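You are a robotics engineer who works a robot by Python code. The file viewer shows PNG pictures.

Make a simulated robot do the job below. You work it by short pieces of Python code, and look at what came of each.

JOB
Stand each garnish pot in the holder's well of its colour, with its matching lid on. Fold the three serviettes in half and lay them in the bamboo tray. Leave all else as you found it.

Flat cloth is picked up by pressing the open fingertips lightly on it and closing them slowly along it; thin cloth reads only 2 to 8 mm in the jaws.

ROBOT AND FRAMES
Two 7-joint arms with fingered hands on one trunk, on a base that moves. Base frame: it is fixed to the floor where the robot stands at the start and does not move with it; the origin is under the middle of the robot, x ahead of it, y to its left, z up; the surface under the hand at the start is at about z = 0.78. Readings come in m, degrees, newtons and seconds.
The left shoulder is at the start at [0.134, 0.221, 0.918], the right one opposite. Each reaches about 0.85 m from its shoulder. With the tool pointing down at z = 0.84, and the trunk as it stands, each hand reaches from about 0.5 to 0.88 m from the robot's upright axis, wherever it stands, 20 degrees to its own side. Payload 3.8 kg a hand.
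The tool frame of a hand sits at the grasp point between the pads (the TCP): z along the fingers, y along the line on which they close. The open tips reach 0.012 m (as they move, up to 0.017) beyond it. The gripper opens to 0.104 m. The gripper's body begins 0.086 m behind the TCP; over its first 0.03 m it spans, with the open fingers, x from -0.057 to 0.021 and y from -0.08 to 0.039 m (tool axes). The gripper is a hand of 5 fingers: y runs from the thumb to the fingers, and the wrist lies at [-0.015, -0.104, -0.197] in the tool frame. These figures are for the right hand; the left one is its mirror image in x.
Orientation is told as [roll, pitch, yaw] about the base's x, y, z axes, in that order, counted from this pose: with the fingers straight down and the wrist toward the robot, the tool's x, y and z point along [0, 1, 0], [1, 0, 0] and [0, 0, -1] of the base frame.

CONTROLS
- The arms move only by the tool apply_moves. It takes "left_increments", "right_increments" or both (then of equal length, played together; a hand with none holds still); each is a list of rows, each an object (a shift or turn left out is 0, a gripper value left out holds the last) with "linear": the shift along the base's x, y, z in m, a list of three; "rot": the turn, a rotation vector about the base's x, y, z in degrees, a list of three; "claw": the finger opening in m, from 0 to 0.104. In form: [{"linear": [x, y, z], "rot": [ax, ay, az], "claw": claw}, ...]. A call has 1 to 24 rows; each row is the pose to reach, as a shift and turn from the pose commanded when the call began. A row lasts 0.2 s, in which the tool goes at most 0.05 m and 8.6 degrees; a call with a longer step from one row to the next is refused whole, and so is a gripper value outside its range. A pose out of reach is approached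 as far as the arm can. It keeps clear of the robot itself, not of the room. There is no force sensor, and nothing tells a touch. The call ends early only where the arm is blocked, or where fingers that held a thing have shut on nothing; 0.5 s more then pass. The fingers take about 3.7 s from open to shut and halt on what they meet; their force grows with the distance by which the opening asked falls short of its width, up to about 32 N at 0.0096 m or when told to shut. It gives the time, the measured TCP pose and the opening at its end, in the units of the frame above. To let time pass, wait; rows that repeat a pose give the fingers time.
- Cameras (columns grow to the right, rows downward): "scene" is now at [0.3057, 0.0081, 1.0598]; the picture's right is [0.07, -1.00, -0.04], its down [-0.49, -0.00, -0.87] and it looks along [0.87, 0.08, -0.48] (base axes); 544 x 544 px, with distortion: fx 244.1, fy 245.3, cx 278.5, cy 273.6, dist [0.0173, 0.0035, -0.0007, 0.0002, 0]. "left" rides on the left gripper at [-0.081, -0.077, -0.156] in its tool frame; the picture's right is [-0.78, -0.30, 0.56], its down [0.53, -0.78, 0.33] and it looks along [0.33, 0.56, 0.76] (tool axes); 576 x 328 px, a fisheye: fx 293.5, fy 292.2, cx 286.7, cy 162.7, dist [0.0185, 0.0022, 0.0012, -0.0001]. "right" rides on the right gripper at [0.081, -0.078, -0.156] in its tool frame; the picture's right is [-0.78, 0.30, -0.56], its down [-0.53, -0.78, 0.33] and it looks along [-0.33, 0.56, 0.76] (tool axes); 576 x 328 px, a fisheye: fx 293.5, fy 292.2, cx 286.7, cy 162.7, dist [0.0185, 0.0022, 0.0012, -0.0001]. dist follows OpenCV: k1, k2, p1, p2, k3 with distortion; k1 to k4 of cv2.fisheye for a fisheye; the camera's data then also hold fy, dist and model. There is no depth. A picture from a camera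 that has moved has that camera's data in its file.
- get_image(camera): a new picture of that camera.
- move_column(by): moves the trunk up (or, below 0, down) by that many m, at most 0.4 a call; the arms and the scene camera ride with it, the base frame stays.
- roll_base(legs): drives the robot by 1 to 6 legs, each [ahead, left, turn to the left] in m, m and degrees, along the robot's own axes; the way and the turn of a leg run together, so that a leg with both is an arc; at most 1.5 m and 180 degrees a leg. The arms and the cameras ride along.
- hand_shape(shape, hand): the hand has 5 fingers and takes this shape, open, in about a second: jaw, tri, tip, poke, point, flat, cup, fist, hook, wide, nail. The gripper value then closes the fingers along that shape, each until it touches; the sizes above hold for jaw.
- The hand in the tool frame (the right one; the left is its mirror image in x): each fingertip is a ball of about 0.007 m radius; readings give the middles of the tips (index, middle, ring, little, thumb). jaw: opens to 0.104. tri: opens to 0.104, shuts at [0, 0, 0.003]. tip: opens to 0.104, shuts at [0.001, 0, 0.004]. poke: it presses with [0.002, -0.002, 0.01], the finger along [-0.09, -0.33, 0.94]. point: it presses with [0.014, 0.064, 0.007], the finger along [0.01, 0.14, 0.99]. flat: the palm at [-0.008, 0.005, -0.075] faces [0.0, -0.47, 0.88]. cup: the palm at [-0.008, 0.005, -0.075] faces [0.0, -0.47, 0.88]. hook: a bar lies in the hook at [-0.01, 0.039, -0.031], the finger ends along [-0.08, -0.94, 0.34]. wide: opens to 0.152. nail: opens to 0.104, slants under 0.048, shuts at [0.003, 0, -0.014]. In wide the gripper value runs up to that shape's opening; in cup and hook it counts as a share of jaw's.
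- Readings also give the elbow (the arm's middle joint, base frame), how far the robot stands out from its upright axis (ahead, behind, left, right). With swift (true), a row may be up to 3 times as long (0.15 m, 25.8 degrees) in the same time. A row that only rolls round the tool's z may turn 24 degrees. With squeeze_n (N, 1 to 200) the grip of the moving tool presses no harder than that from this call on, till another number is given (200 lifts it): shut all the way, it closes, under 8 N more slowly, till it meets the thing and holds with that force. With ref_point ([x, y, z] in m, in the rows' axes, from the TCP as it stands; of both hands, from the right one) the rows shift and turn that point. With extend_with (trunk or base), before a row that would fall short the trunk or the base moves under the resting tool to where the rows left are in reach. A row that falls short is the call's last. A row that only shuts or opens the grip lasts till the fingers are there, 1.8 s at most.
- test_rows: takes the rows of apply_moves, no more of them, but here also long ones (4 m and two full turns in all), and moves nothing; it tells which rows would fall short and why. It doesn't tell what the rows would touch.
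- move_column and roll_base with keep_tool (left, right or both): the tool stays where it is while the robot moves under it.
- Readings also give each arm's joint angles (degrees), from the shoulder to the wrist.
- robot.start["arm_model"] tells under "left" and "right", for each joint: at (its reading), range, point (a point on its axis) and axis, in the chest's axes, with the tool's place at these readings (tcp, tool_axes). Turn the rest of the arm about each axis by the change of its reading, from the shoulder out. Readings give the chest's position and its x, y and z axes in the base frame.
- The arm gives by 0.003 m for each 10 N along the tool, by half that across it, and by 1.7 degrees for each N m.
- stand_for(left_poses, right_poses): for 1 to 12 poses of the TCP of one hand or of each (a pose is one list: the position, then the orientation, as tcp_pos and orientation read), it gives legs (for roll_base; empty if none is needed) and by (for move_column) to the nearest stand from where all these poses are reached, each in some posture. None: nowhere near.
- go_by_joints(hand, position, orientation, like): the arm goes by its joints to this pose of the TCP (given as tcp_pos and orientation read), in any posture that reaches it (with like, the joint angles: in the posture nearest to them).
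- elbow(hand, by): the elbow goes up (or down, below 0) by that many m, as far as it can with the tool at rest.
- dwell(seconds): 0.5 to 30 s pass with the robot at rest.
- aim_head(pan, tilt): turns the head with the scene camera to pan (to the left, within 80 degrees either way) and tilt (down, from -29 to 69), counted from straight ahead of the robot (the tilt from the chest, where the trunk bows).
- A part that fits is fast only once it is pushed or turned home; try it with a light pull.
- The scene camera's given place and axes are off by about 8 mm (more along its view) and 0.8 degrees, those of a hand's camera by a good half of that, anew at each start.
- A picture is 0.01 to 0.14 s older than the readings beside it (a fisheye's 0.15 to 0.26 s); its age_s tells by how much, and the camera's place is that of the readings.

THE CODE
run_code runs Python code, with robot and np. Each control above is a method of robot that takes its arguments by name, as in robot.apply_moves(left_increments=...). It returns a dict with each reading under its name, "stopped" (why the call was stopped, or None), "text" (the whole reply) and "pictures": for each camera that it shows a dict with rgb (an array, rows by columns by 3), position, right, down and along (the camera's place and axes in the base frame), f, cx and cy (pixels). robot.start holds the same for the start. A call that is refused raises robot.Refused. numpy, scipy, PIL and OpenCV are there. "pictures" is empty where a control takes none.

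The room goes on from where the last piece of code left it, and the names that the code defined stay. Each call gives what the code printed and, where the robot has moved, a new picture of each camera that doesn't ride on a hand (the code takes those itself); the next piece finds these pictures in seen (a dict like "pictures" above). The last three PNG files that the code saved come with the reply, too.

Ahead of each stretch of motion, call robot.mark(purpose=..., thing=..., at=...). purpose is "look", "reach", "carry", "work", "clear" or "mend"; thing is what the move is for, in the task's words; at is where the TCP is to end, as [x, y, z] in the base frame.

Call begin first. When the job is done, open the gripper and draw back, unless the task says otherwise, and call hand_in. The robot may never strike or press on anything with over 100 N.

Request:
begin()

```text
The code runs in /workdir/runs/start0.
clock: 0.0
left_tcp_pos: [0.4155, 0.1973, 1.0132]
left_orientation: [0.3, 0.5, -0.2]
left_grip_width: 0.1037
left_shape: jaw
left_fingertips: [[-0.0059, 0.0578, 0.0029], [0.0112, 0.0588, 0.0042], [0.0282, 0.0604, 0.0004], [0.043, 0.0567, -0.0191], [-0.0002, -0.0592, 0.0017]]
left_joint angles: [160.7, 65.0, -74.6, 124.2, 105.9, -106.7, 61.7]
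left_elbow: [0.235, 0.4738, 1.029]
right_tcp_pos: [0.5256, -0.1622, 0.9613]
right_orientation: [0.1, 0.0, -0.5]
right_grip_width: 0.1037
right_shape: jaw
right_fingertips: [[0.0058, 0.0581, 0.0032], [-0.0106, 0.0589, 0.0045], [-0.028, 0.0584, -0.0003], [-0.0426, 0.0561, -0.0186], [-0.0001, -0.0589, 0.0024]]
right_joint angles: [143.3, 55.3, -75.7, 116.8, -92.4, 98.2, -119.0]
right_elbow: [0.2989, -0.4451, 1.0109]
trunk travel left (down, up): [-0.036, 0.42]
robot x, y, heading: [0.0066, -0.0042, 0.2]
stands out: [0.6, 0.32, 0.54, 0.51]
chest position: [0.098, 0.0002, 0.9356]
chest axes: [[0.8972, 0.0, -0.4416], [0.0, 1.0, 0.0], [0.4416, 0.0, 0.8972]]
head pan, tilt: [4.6, 2.9]
at 0 s; pictures: scene
```

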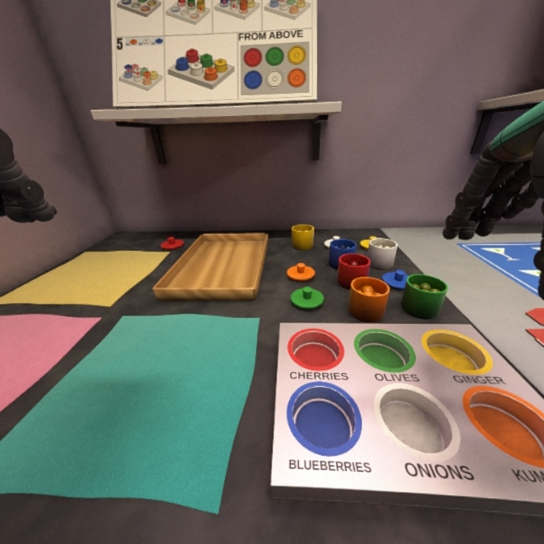

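```python
import numpy as np, cv2, os
from PIL import Image
print(os.getcwd())
for k,v in robot.start.items():
    if k not in('pictures','text'): print(k, v)
def save(p,name,scale=2):
    im=Image.fromarray(p['rgb'])
    im=im.resize((int(im.width*scale),int(im.height*scale)),Image.LANCZOS)
    im.save(name)
pics={}
for c in ['scene','left','right']:
    r=robot.get_image(camera=c)
    p=r['pictures'][c]
    pics[c+'0']=p
    print(c,{k:v for k,v in p.items() if k!='rgb'})
    save(p,c+'0.png',2.5 if c=='scene' else 2)
```

```text
/workdir/runs/start0
stopped None
clock 0.0
left_tcp_pos [0.4155, 0.1973, 1.0132]
left_orientation [0.3, 0.5, -0.2]
left_grip_width 0.1037
left_shape jaw
left_fingertips [[-0.0059, 0.0578, 0.0029], [0.0112, 0.0588, 0.0042], [0.0282, 0.0604, 0.0004], [0.043, 0.0567, -0.0191], [-0.0002, -0.0592, 0.0017]]
left_joint angles [160.7, 65.0, -74.6, 124.2, 105.9, -106.7, 61.7]
left_elbow [0.235, 0.4738, 1.029]
right_tcp_pos [0.5256, -0.1622, 0.9613]
right_orientation [0.1, 0.0, -0.5]
right_grip_width 0.1037
right_shape jaw
right_fingertips [[0.0058, 0.0581, 0.0032], [-0.0106, 0.0589, 0.0045], [-0.028, 0.0584, -0.0003], [-0.0426, 0.0561, -0.0186], [-0.0001, -0.0589, 0.0024]]
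right_joint angles [143.3, 55.3, -75.7, 116.8, -92.4, 98.2, -119.0]
right_elbow [0.2989, -0.4451, 1.0109]
trunk travel left (down, up) [-0.036, 0.42]
robot x, y, heading [0.0066, -0.0042, 0.2]
stands out [0.6, 0.32, 0.54, 0.51]
chest position [0.098, 0.0002, 0.9356]
chest axes [[0.8972, 0.0, -0.4416], [0.0, 1.0, 0.0], [0.4416, 0.0, 0.8972]]
head pan, tilt [4.6, 2.9]
arm_model {'left': {'at': [160.66, 65.0, -74.61, 124.2, 105.92, -106.68, 61.67], 'range': [[-66.0, 170.0], [-23.0, 147.0], [-147.0, 147.0], [2.0, 144.0], [-164.0, 164.0], [-115.0, 115.0], [-172.0, 172.0]], 'point': [[0.0396, 0.1521, 0.0001], [0.0396, 0.2211, 0.0001], [0.0518, 0.3005, 0.0351], [0.0815, 0.4737, 0.1436], [0.0807, 0.4002, 0.2242], [0.0703, 0.2114, 0.3425], [0.1192, 0.2116, 0.3173]], 'axis': [[0.0, -1.0, 0.0], [-0.9437, 0.0, 0.3308], [-0.1398, -0.9063, -0.3989], [0.9894, -0.1122, -0.092], [0.0467, 0.8465, -0.5303], [-0.4035, -0.4697, -0.7852], [-0.8887, -0.0029, 0.4584]], 'slides': [False, False, False, False, False, False, False], 'tcp': [0.25, 0.1973, 0.21], 'tool_axes': [[-0.0001, 1.0, 0.0062], [0.901, -0.0026, 0.4339], [0.4339, 0.0057, -0.9009]]}, 'right': {'at': [143.33, 55.33, -75.66, 116.76, -92.4, 98.24, -119.01], 'range': [[-66.0, 170.0], [-23.0, 147.0], [-147.0, 147.0], [2.0, 144.0], [-164.0, 164.0], [-115.0, 115.0], [-172.0, 172.0]], 'point': [[0.0396, -0.1521, 0.0001], [0.0396, -0.2211, 0.0001], [0.0693, -0.2932, 0.0401], [0.1469, -0.445, 0.1567], [0.1695, -0.3689, 0.2314], [0.1905, -0.1765, 0.3423], [0.2396, -0.1768, 0.3176]], 'axis': [[0.0, -1.0, 0.0], [0.8023, 0.0, -0.5969], [0.3395, -0.8225, 0.4564], [-0.8989, -0.1409, 0.4148], [0.0944, 0.8624, 0.4973], [-0.3899, 0.4917, -0.7786], [0.8931, -0.0044, -0.4499]], 'slides': [False, False, False, False, False, False, False], 'tcp': [0.3716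, -0.1622, 0.2117], 'tool_axes': [[0.0073, 1.0, 0.0049], [0.8967, -0.0087, 0.4425], [0.4425, 0.0011, -0.8968]]}}
scene {'position': array([0.3057, 0.0081, 1.0598]), 'right': array([ 0.0715, -0.9968, -0.0352]), 'down': array([-0.4859, -0.004 , -0.874 ]), 'along': array([ 0.8711,  0.0796, -0.4847]), 'f': 244.1, 'cx': 278.5, 'cy': 273.6, 'fy': 245.3, 'dist': array([ 0.0173,  0.0035, -0.0007,  0.0002,  0.    ]), 'model': 'radial', 'age_s': 0.114}
left {'position': array([0.3394, 0.1159, 1.1683]), 'right': array([-0.3035, -0.772 , -0.5586]), 'down': array([-0.7778,  0.5392, -0.3227]), 'along': array([ 0.5503,  0.3365, -0.7642]), 'f': 293.5, 'cx': 286.7, 'cy': 162.7, 'fy': 292.2, 'dist': array([ 0.0185,  0.0022,  0.0012, -0.0001]), 'model': 'fisheye', 'age_s': 0.198}
right {'position': array([ 0.448 , -0.0812,  1.1177]), 'right': array([ 0.2882, -0.7795,  0.5561]), 'down': array([-0.7816, -0.527 , -0.3338]), 'along': array([ 0.5533, -0.3384, -0.7611]), 'f': 293.5, 'cx': 286.7, 'cy': 162.7, 'fy': 292.2, 'dist': array([ 0.0185,  0.0022,  0.0012, -0.0001]), 'model': 'fisheye', 'age_s': 0.186}
at 0 s; pictures: scene0.png, left0.png, right0.png
```

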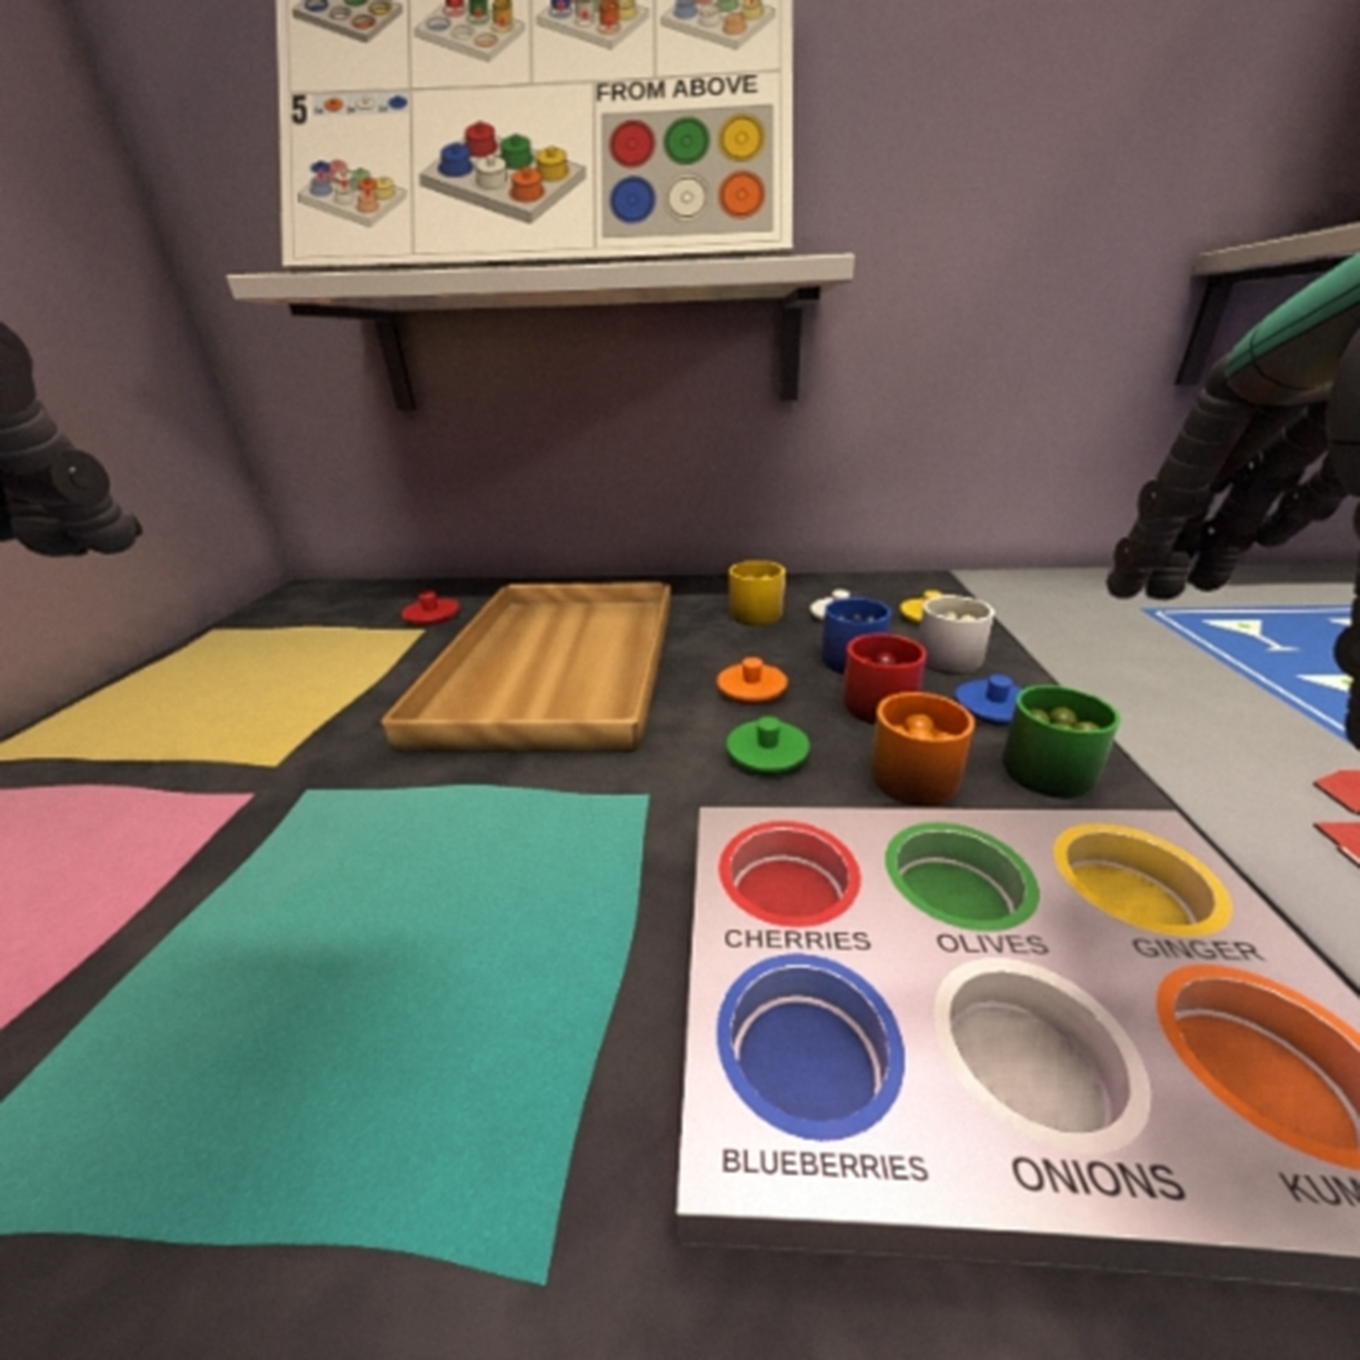

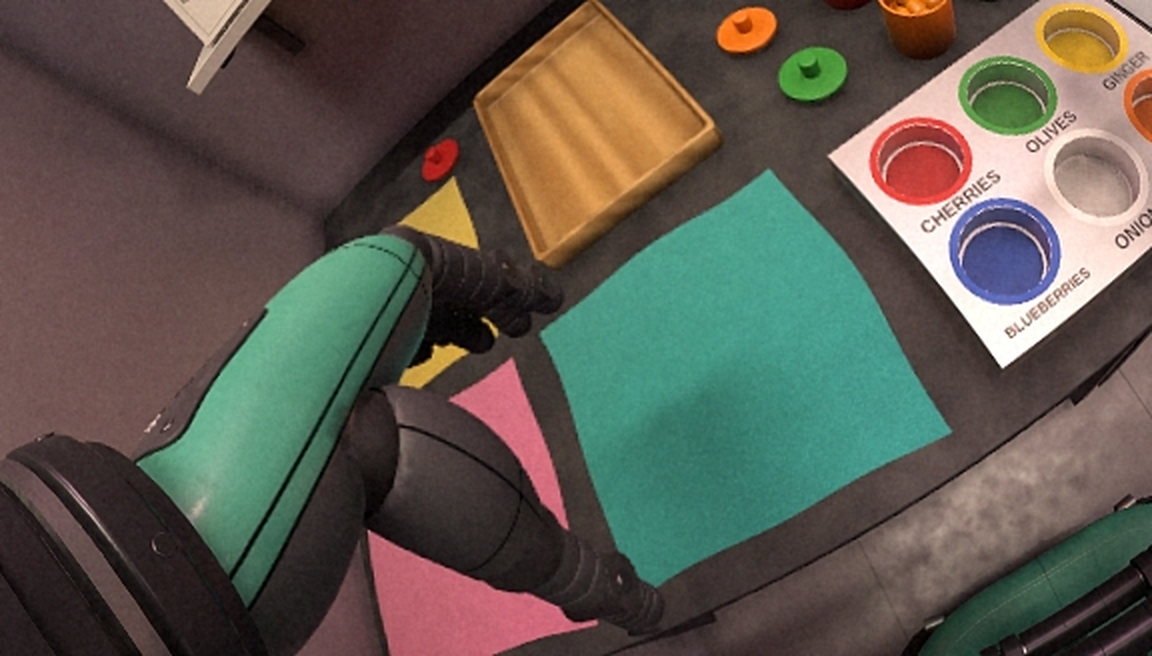

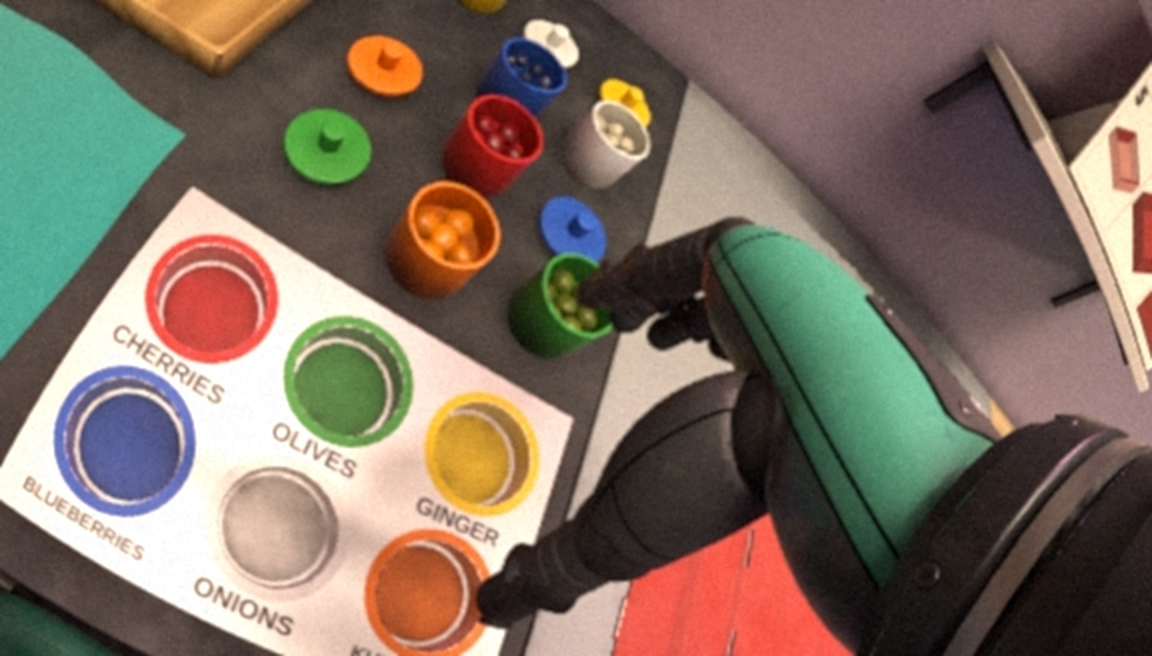

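```python
robot.mark(purpose="look", thing="instruction sheet and serviettes", at=[0.4155,0.1973,1.0132])
r=robot.aim_head(pan=8,tilt=-29)
p=robot.get_image(camera='scene')['pictures']['scene']; pics['sheet']=p
save(p,'a.png',2)
im=Image.fromarray(p['rgb']).crop((130,30,370,270)).resize((1440,1440),Image.BICUBIC); im.save('b.png')
r=robot.aim_head(pan=35,tilt=20)
p=robot.get_image(camera='scene')['pictures']['scene']; pics['sceneL']=p
save(p,'c.png',2.5)
print(r['text'])
```

```text
clock: 2.9
left_tcp_pos: [0.4155, 0.1973, 1.0132]
left_orientation: [0.3, 0.5, -0.2]
left_grip_width: 0.1037
left_shape: jaw
left_fingertips: [[-0.0059, 0.0578, 0.0029], [0.0112, 0.0588, 0.0042], [0.0282, 0.0604, 0.0004], [0.043, 0.0567, -0.0191], [-0.0002, -0.0592, 0.0017]]
left_joint angles: [160.7, 65.0, -74.6, 124.2, 105.9, -106.7, 61.7]
left_elbow: [0.235, 0.4738, 1.029]
right_tcp_pos: [0.5256, -0.1622, 0.9613]
right_orientation: [0.1, 0.0, -0.5]
right_grip_width: 0.1037
right_shape: jaw
right_fingertips: [[0.0058, 0.0581, 0.0032], [-0.0106, 0.0589, 0.0045], [-0.028, 0.0584, -0.0003], [-0.0426, 0.0561, -0.0186], [-0.0001, -0.0589, 0.0024]]
right_joint angles: [143.3, 55.3, -75.7, 116.8, -92.4, 98.2, -119.0]
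right_elbow: [0.2989, -0.4451, 1.0109]
trunk travel left (down, up): [-0.036, 0.42]
robot x, y, heading: [0.0066, -0.0042, 0.2]
stands out: [0.6, 0.32, 0.54, 0.51]
chest position: [0.098, 0.0002, 0.9356]
chest axes: [[0.8972, 0.0, -0.4416], [0.0, 1.0, 0.0], [0.4416, 0.0, 0.8972]]
head pan, tilt: [35.0, 20.0]
at 3 s; pictures: scene, a.png, b.png, c.png
```

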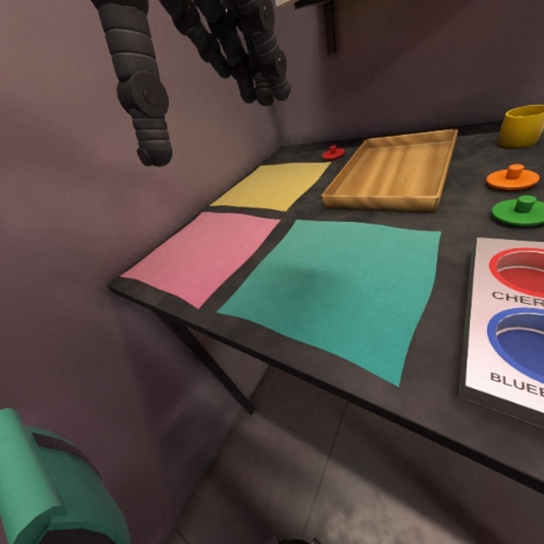

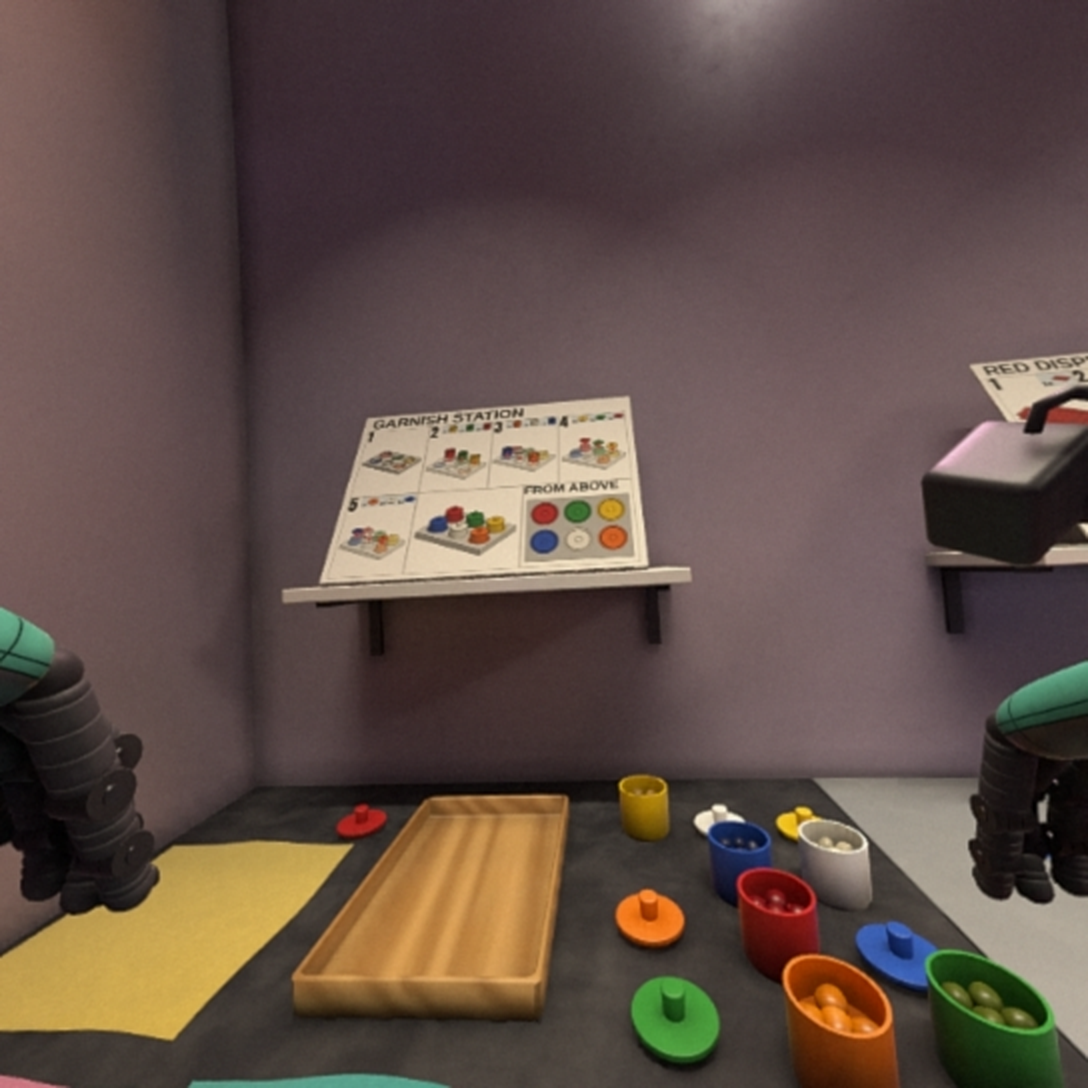

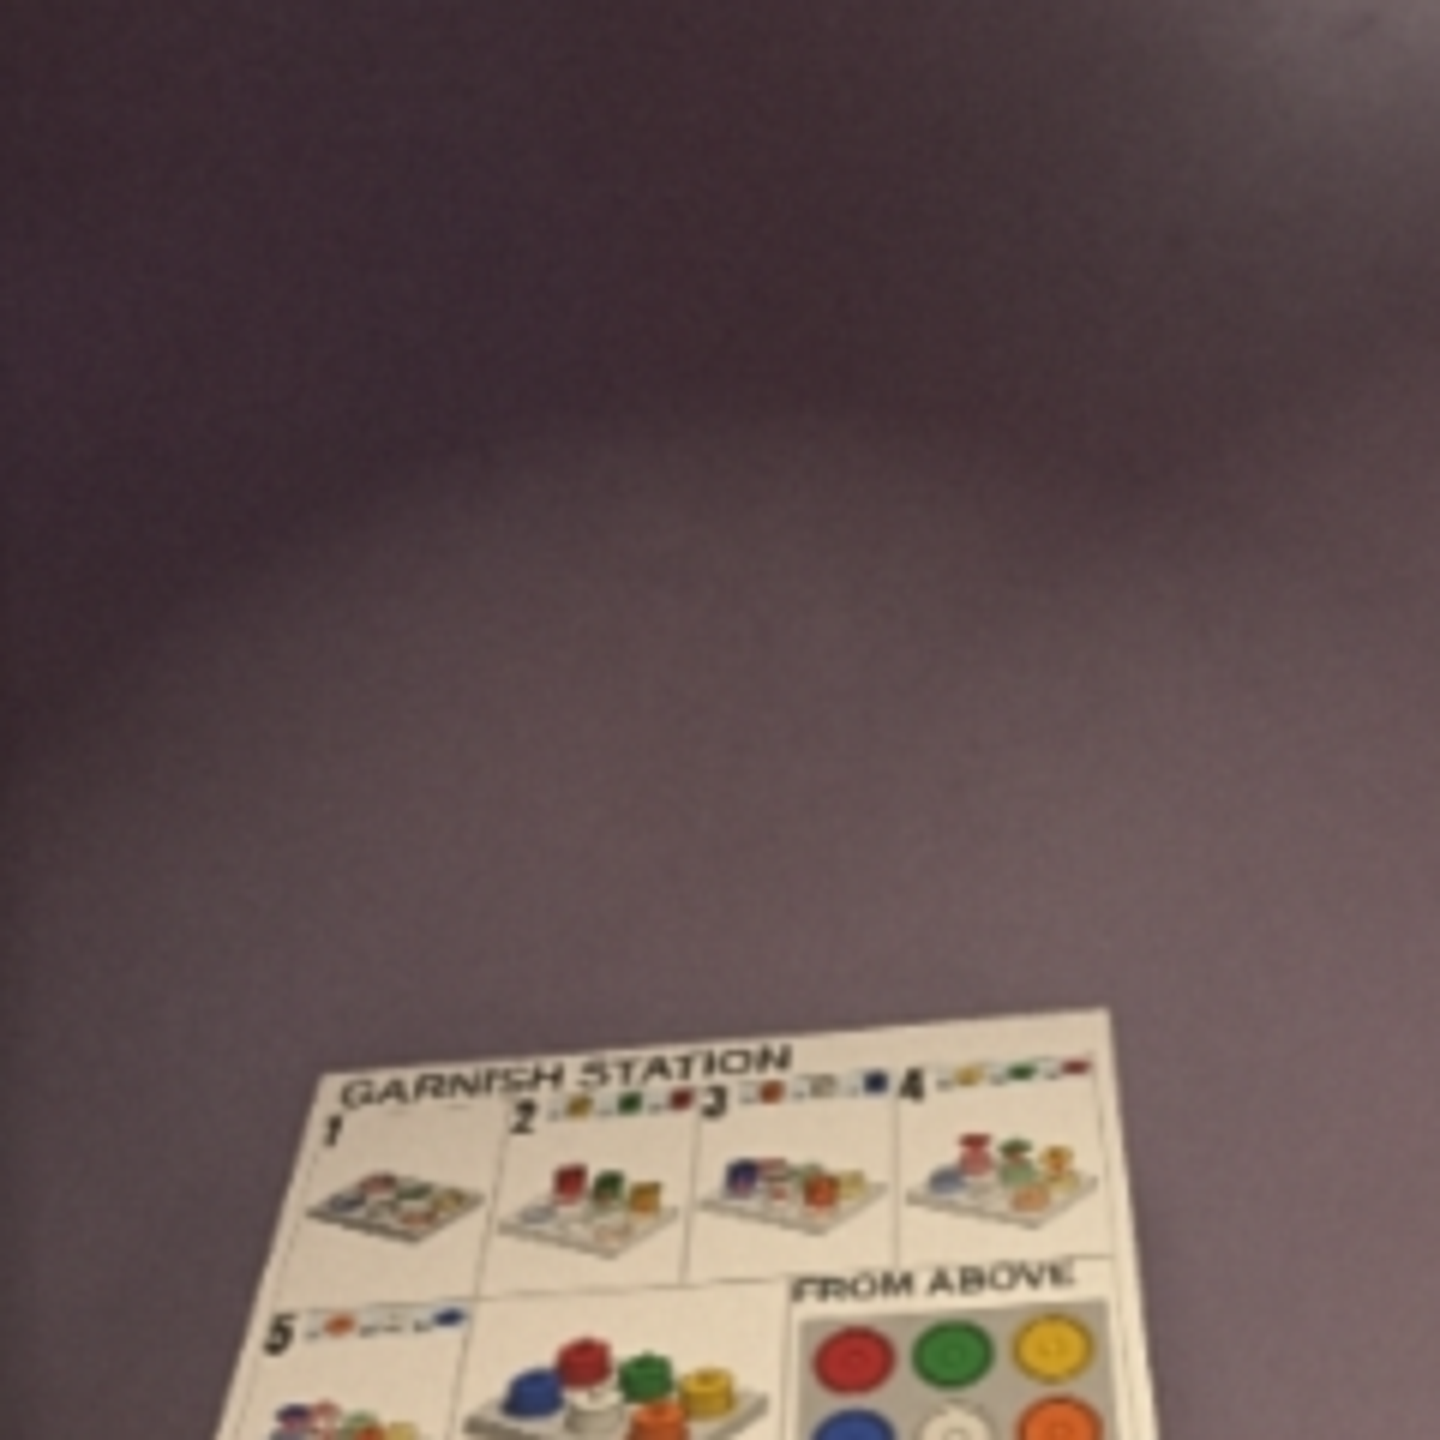

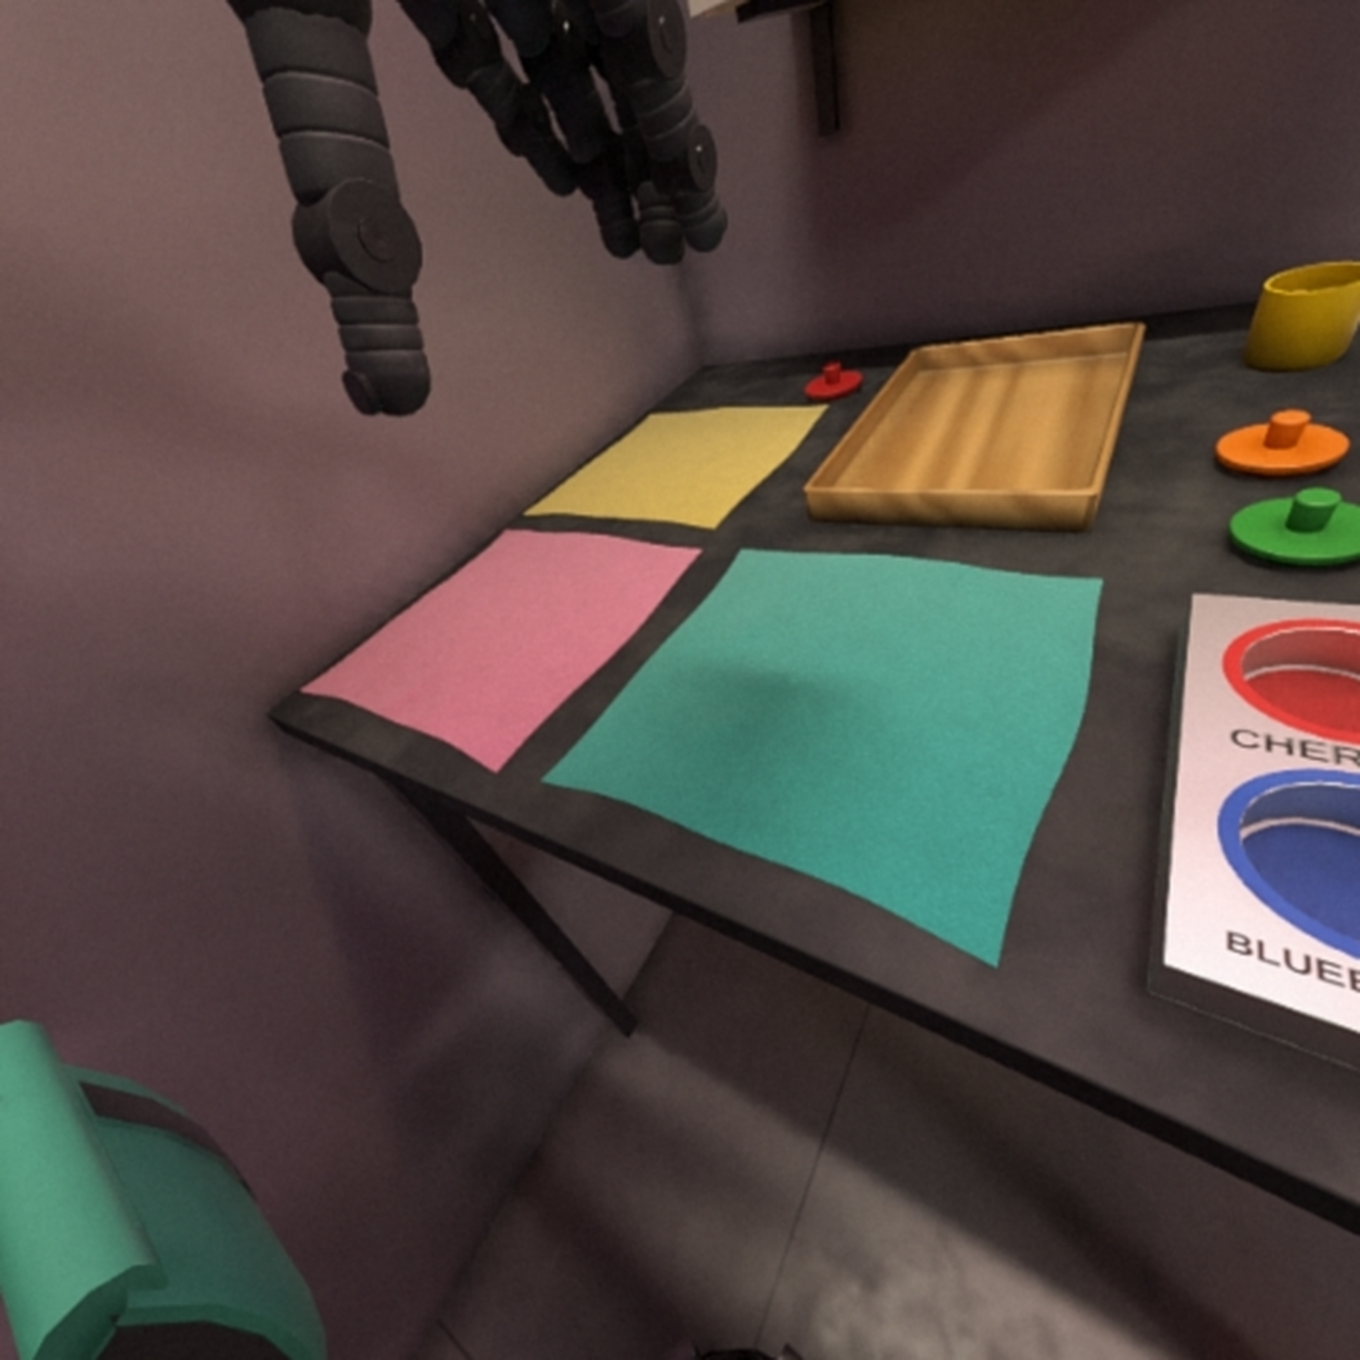

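```python
import pickle
from scipy.spatial.transform import Rotation as Rot
from scipy.optimize import least_squares
def camR(p):
    R=np.stack([p['right'],p['down'],p['along']],1).astype(float)
    U,S,Vt=np.linalg.svd(R); return U@Vt
def proj_c(p,Xc):
    Xc=np.atleast_2d(Xc); d=p['dist']
    if p['model']=='fisheye':
        r=np.hypot(Xc[:,0],Xc[:,1])+1e-12; th=np.arctan2(r,Xc[:,2])
        td=th*(1+d[0]*th**2+d[1]*th**4+d[2]*th**6+d[3]*th**8)
        x=td*Xc[:,0]/r; y=td*Xc[:,1]/r
    else:
        z=np.maximum(Xc[:,2],1e-4)
        a=Xc[:,0]/z; b=Xc[:,1]/z; r2=a*a+b*b
        k=1+d[0]*r2+d[1]*r2**2+d[4]*r2**3
        x=a*k+2*d[2]*a*b+d[3]*(r2+2*a*a); y=b*k+d[2]*(r2+2*b*b)+2*d[3]*a*b
    return np.stack([p['f']*x+p['cx'],p['fy']*y+p['cy']],1)
CORR={'scene':np.zeros(6),'left':np.zeros(6),'right':np.zeros(6)}
def pose(p,corr=None):
    c=CORR[p['cam']] if corr is None else corr
    R=camR(p); 
    return R@Rot.from_rotvec(c[3:]).as_matrix(), np.array(p['position'])+R@c[:3]
def proj(p,X,corr=None):
    R,t=pose(p,corr); return proj_c(p,(np.atleast_2d(X)-t)@R)
def ray(p,uv,corr=None):
    uv=np.atleast_2d(np.array(uv,float))
    K=np.array([[p['f'],0,p['cx']],[0,p['fy'],p['cy']],[0,0,1]])
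    if p['model']=='fisheye':
        x=(uv[:,0]-p['cx'])/p['f']; y=(uv[:,1]-p['cy'])/p['fy']; td=np.hypot(x,y)+1e-12; th=td.copy(); d=p['dist']
        for _ in range(10): th=td/(1+d[0]*th**2+d[1]*th**4+d[2]*th**6+d[3]*th**8)
        v=np.stack([np.sin(th)*x/td,np.sin(th)*y/td,np.cos(th)],1)
    else:
        n=cv2.undistortPointsIter(uv.reshape(-1,1,2),K,np.array(p['dist']),None,None,(3,50,1e-9)).reshape(-1,2)
        v=np.c_[n,np.ones(len(n))]; v/=np.linalg.norm(v,axis=1)[:,None]
    R,t=pose(p,corr); return t,v@R.T
def onz(p,uv,z,corr=None):
    t,v=ray(p,uv,corr); s=(z-t[2])/v[:,2]; X=t+v*s[:,None]
    return X[0] if len(X)==1 else X
def tri(obs):
    A=np.zeros((3,3));b=np.zeros(3)
    for p,uv in obs:
        t,v=ray(p,uv); v=v[0]; M=np.eye(3)-np.outer(v,v); A+=M; b+=M@t
    X=np.linalg.solve(A,b)
    return X,[np.round(proj(p,X)[0]-uv,1).tolist() for p,uv in obs]
for k,c in [('scene0','scene'),('left0','left'),('right0','right'),('sheet','scene'),('sceneL','scene')]: pics[k]['cam']=c
def ortho(p,z,x0,x1,y0,y1,res=0.0007,grid=0.05):
    xs=np.arange(x1,x0,-res); ys=np.arange(y1,y0,-res)
    Y,X=np.meshgrid(ys,xs)
    P=np.stack([X.ravel(),Y.ravel(),np.full(X.size,z)],1)
    uv=proj(p,P).astype(np.float32)
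    im=cv2.remap(p['rgb'],uv[:,0].reshape(X.shape),uv[:,1].reshape(X.shape),cv2.INTER_CUBIC)
    im=np.ascontiguousarray(im)
    if grid:
        ov=im.copy()
        for x in np.arange(np.ceil(x0/grid)*grid,x1,grid):
            r=int(round((x1-x)/res)); cv2.line(ov,(0,r),(im.shape[1],r),(255,255,255),1); cv2.putText(im,'%.2f'%x,(2,r-2),0,0.45,(255,255,0),1);cv2.putText(ov,'%.2f'%x,(2,r-2),0,0.45,(255,255,0),1)
        for y in np.arange(np.ceil(y0/grid)*grid,y1,grid):
            c=int(round((y1-y)/res)); cv2.line(ov,(c,0),(c,im.shape[0]),(255,255,255),1); cv2.putText(im,'%.2f'%y,(c+2,12),0,0.45,(255,255,0),1);cv2.putText(ov,'%.2f'%y,(c+2,12),0,0.45,(255,255,0),1)
        im=cv2.addWeighted(im,0.7,ov,0.3,0)
    return im
def S(u,v,s): return np.array([(u+0.5)/s-0.5,(v+0.5)/s-0.5])
s0,l0,r0,sL,sh=pics['scene0'],pics['left0'],pics['right0'],pics['sceneL'],pics['sheet']
print('teal far right',tri([(s0,S(649,794,2.5)),(l0,S(769,168,2)),(r0,S(186,134,2)),(sL,S(1102,578,2.5))]))
print('teal near right',tri([(s0,S(545,1285,2.5)),(l0,S(951,433,2)),(sL,S(997,967,2.5))]))
print('teal far left',tri([(s0,S(305,790,2.5)),(l0,S(540,332,2)),(sL,S(741,549,2.5))]))
print('holder far left',tri([(s0,S(700,807,2.5)),(l0,S(828,156,2)),(r0,S(192,186,2)),(sL,S(1193,594,2.5))]))
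print('holder near left',tri([(s0,S(678,1212,2.5)),(l0,S(1004,368,2)),(sL,S(1164,964,2.5))]))
print('holder far right',tri([(s0,S(1183,811,2.5)),(r0,S(574,416,2))]))
Image.fromarray(ortho(s0,0.78,0.25,1.05,-0.45,0.65,0.0008)).save('a.png')
Image.fromarray(ortho(sL,0.78,0.25,1.05,-0.45,0.65,0.0008)).save('b.png')
Image.fromarray(ortho(r0,0.78,0.25,1.05,-0.45,0.65,0.0008)).save('c.png')
```

```text
teal far right (array([0.64093074, 0.07370212, 0.78459414]), [[1.2, 0.4], [-1.2, -3.5], [-2.3, 1.4], [-2.3, 1.4]])
teal near right (array([0.38755321, 0.07405386, 0.78584397]), [[1.2, -2.3], [1.9, -1.6], [-4.7, 0.2]])
teal far left (array([0.61846566, 0.30763963, 0.80196286]), [[0.8, 0.2], [0.4, -0.4], [-1.1, -0.3]])
holder far left (array([0.60031252, 0.03468342, 0.80836507]), [[1.0, 0.4], [-0.9, -4.0], [-1.9, 2.4], [-4.0, 1.0]])
holder near left (array([0.39853937, 0.02951247, 0.81265837]), [[0.3, -1.3], [1.9, -1.7], [-5.3, -0.1]])
holder far right (array([ 0.61023315, -0.24523093,  0.80778945]), [[-3.8, -1.0], [1.7, 2.9]])
at 3 s; pictures: a.png, b.png, c.png
```

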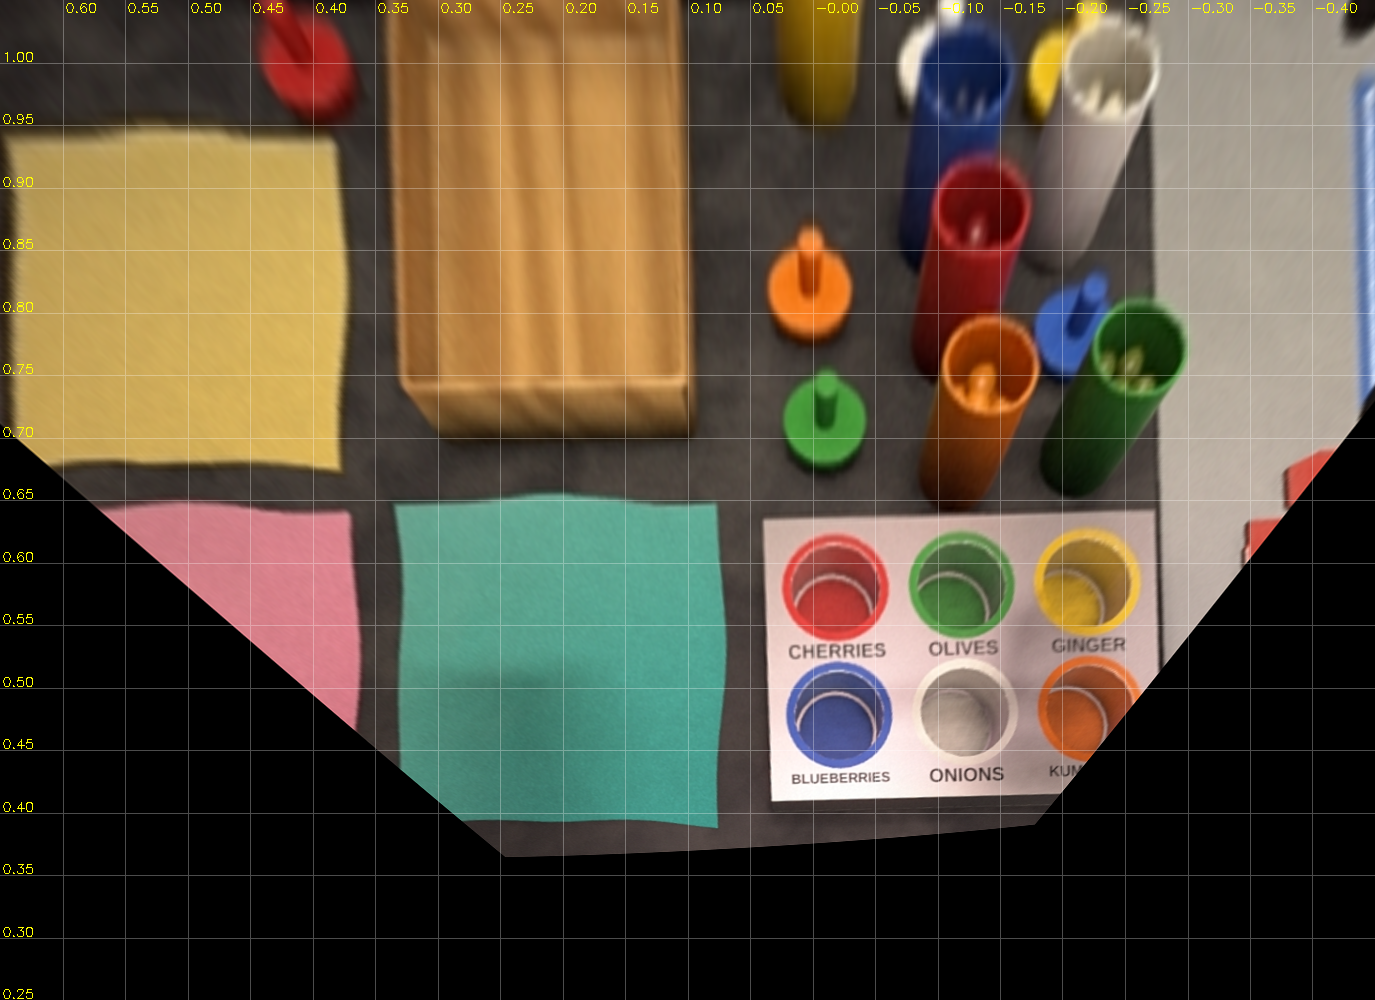

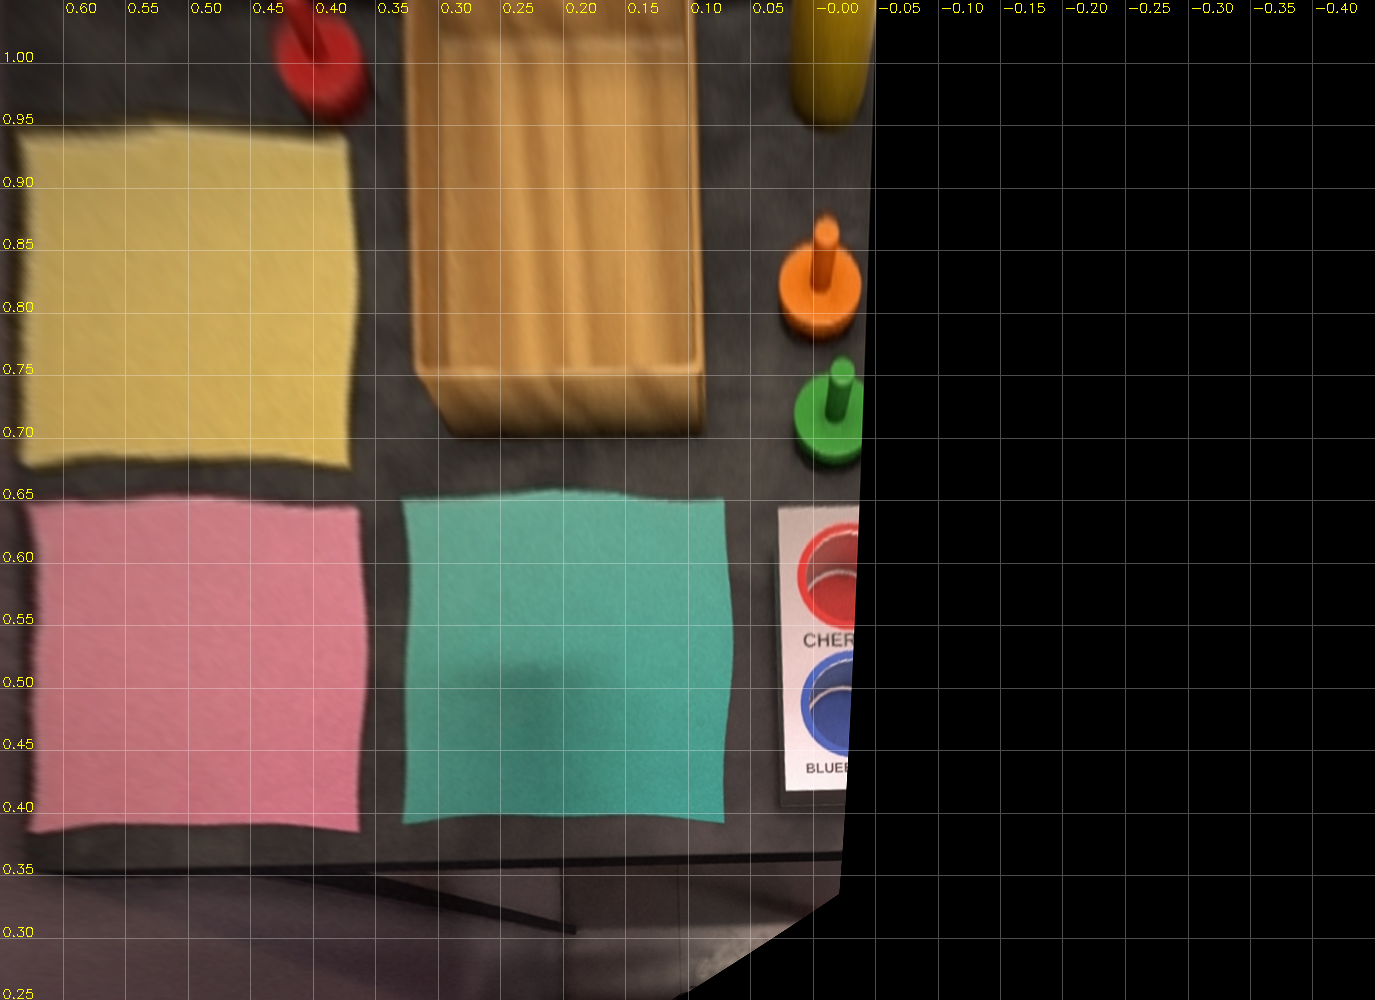

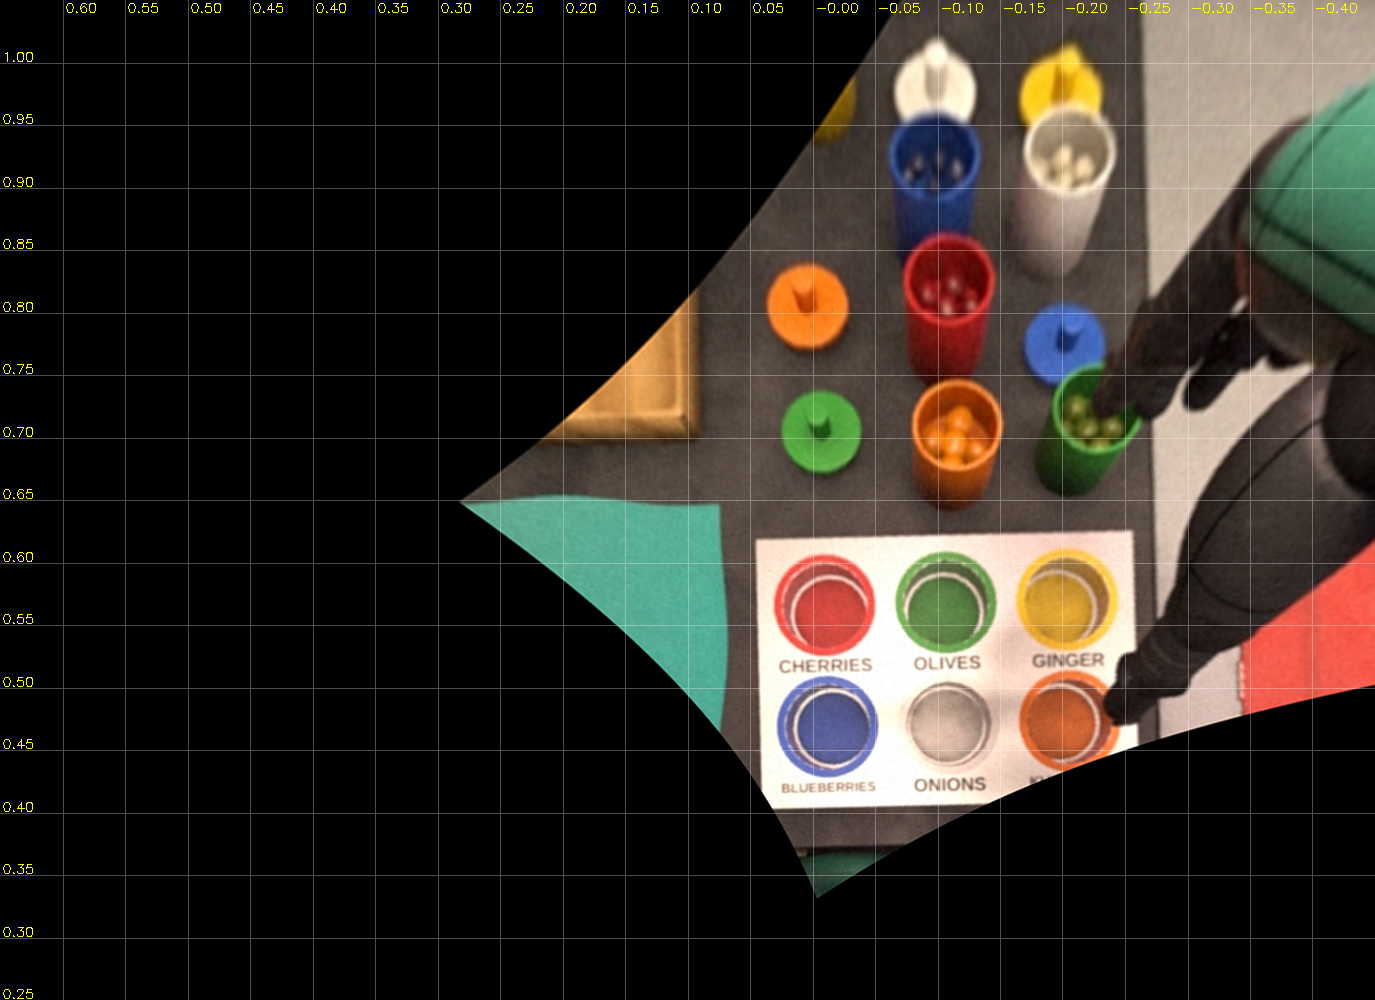

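```python
robot.mark(purpose="look", thing="garnish pots and holder", at=[0.5256,-0.1622,0.9613])
r=robot.aim_head(pan=-15,tilt=10)
def snap(c,name=None):
    r=robot.get_image(camera=c); p=r['pictures'][c]; p['cam']=c; p['rd']={k:v for k,v in r.items() if k not in('pictures','text')}
    if name: pics[name]=p
    return p
s1=snap('scene','s1')
def crop(p,box,s,name=None):
    im=Image.fromarray(p['rgb']).crop(box); im=im.resize((int(im.width*s),int(im.height*s)),Image.BICUBIC)
    if name: im.save(name)
    return im
save(s1,'a.png',2.5)
crop(s0,(280,210,460,330),8,'b.png')
crop(r0,(130,0,340,190),6,'c.png')
print({k:v for k,v in s1.items() if k not in('rgb','rd')}); print(s1['rd'].keys())
```

```text
{'position': array([ 0.2987, -0.0266,  1.0488]), 'right': array([-0.2306, -0.9664,  0.1135]), 'down': array([-0.5868,  0.0451, -0.8085]), 'along': array([ 0.7762, -0.253 , -0.5775]), 'f': 244.1, 'cx': 278.5, 'cy': 273.6, 'fy': 245.3, 'dist': array([ 0.0173,  0.0035, -0.0007,  0.0002,  0.    ]), 'model': 'radial', 'age_s': 0.106, 'cam': 'scene'}
dict_keys(['stopped', 'taken'])
at 5 s; pictures: scene, a.png, b.png, c.png
```

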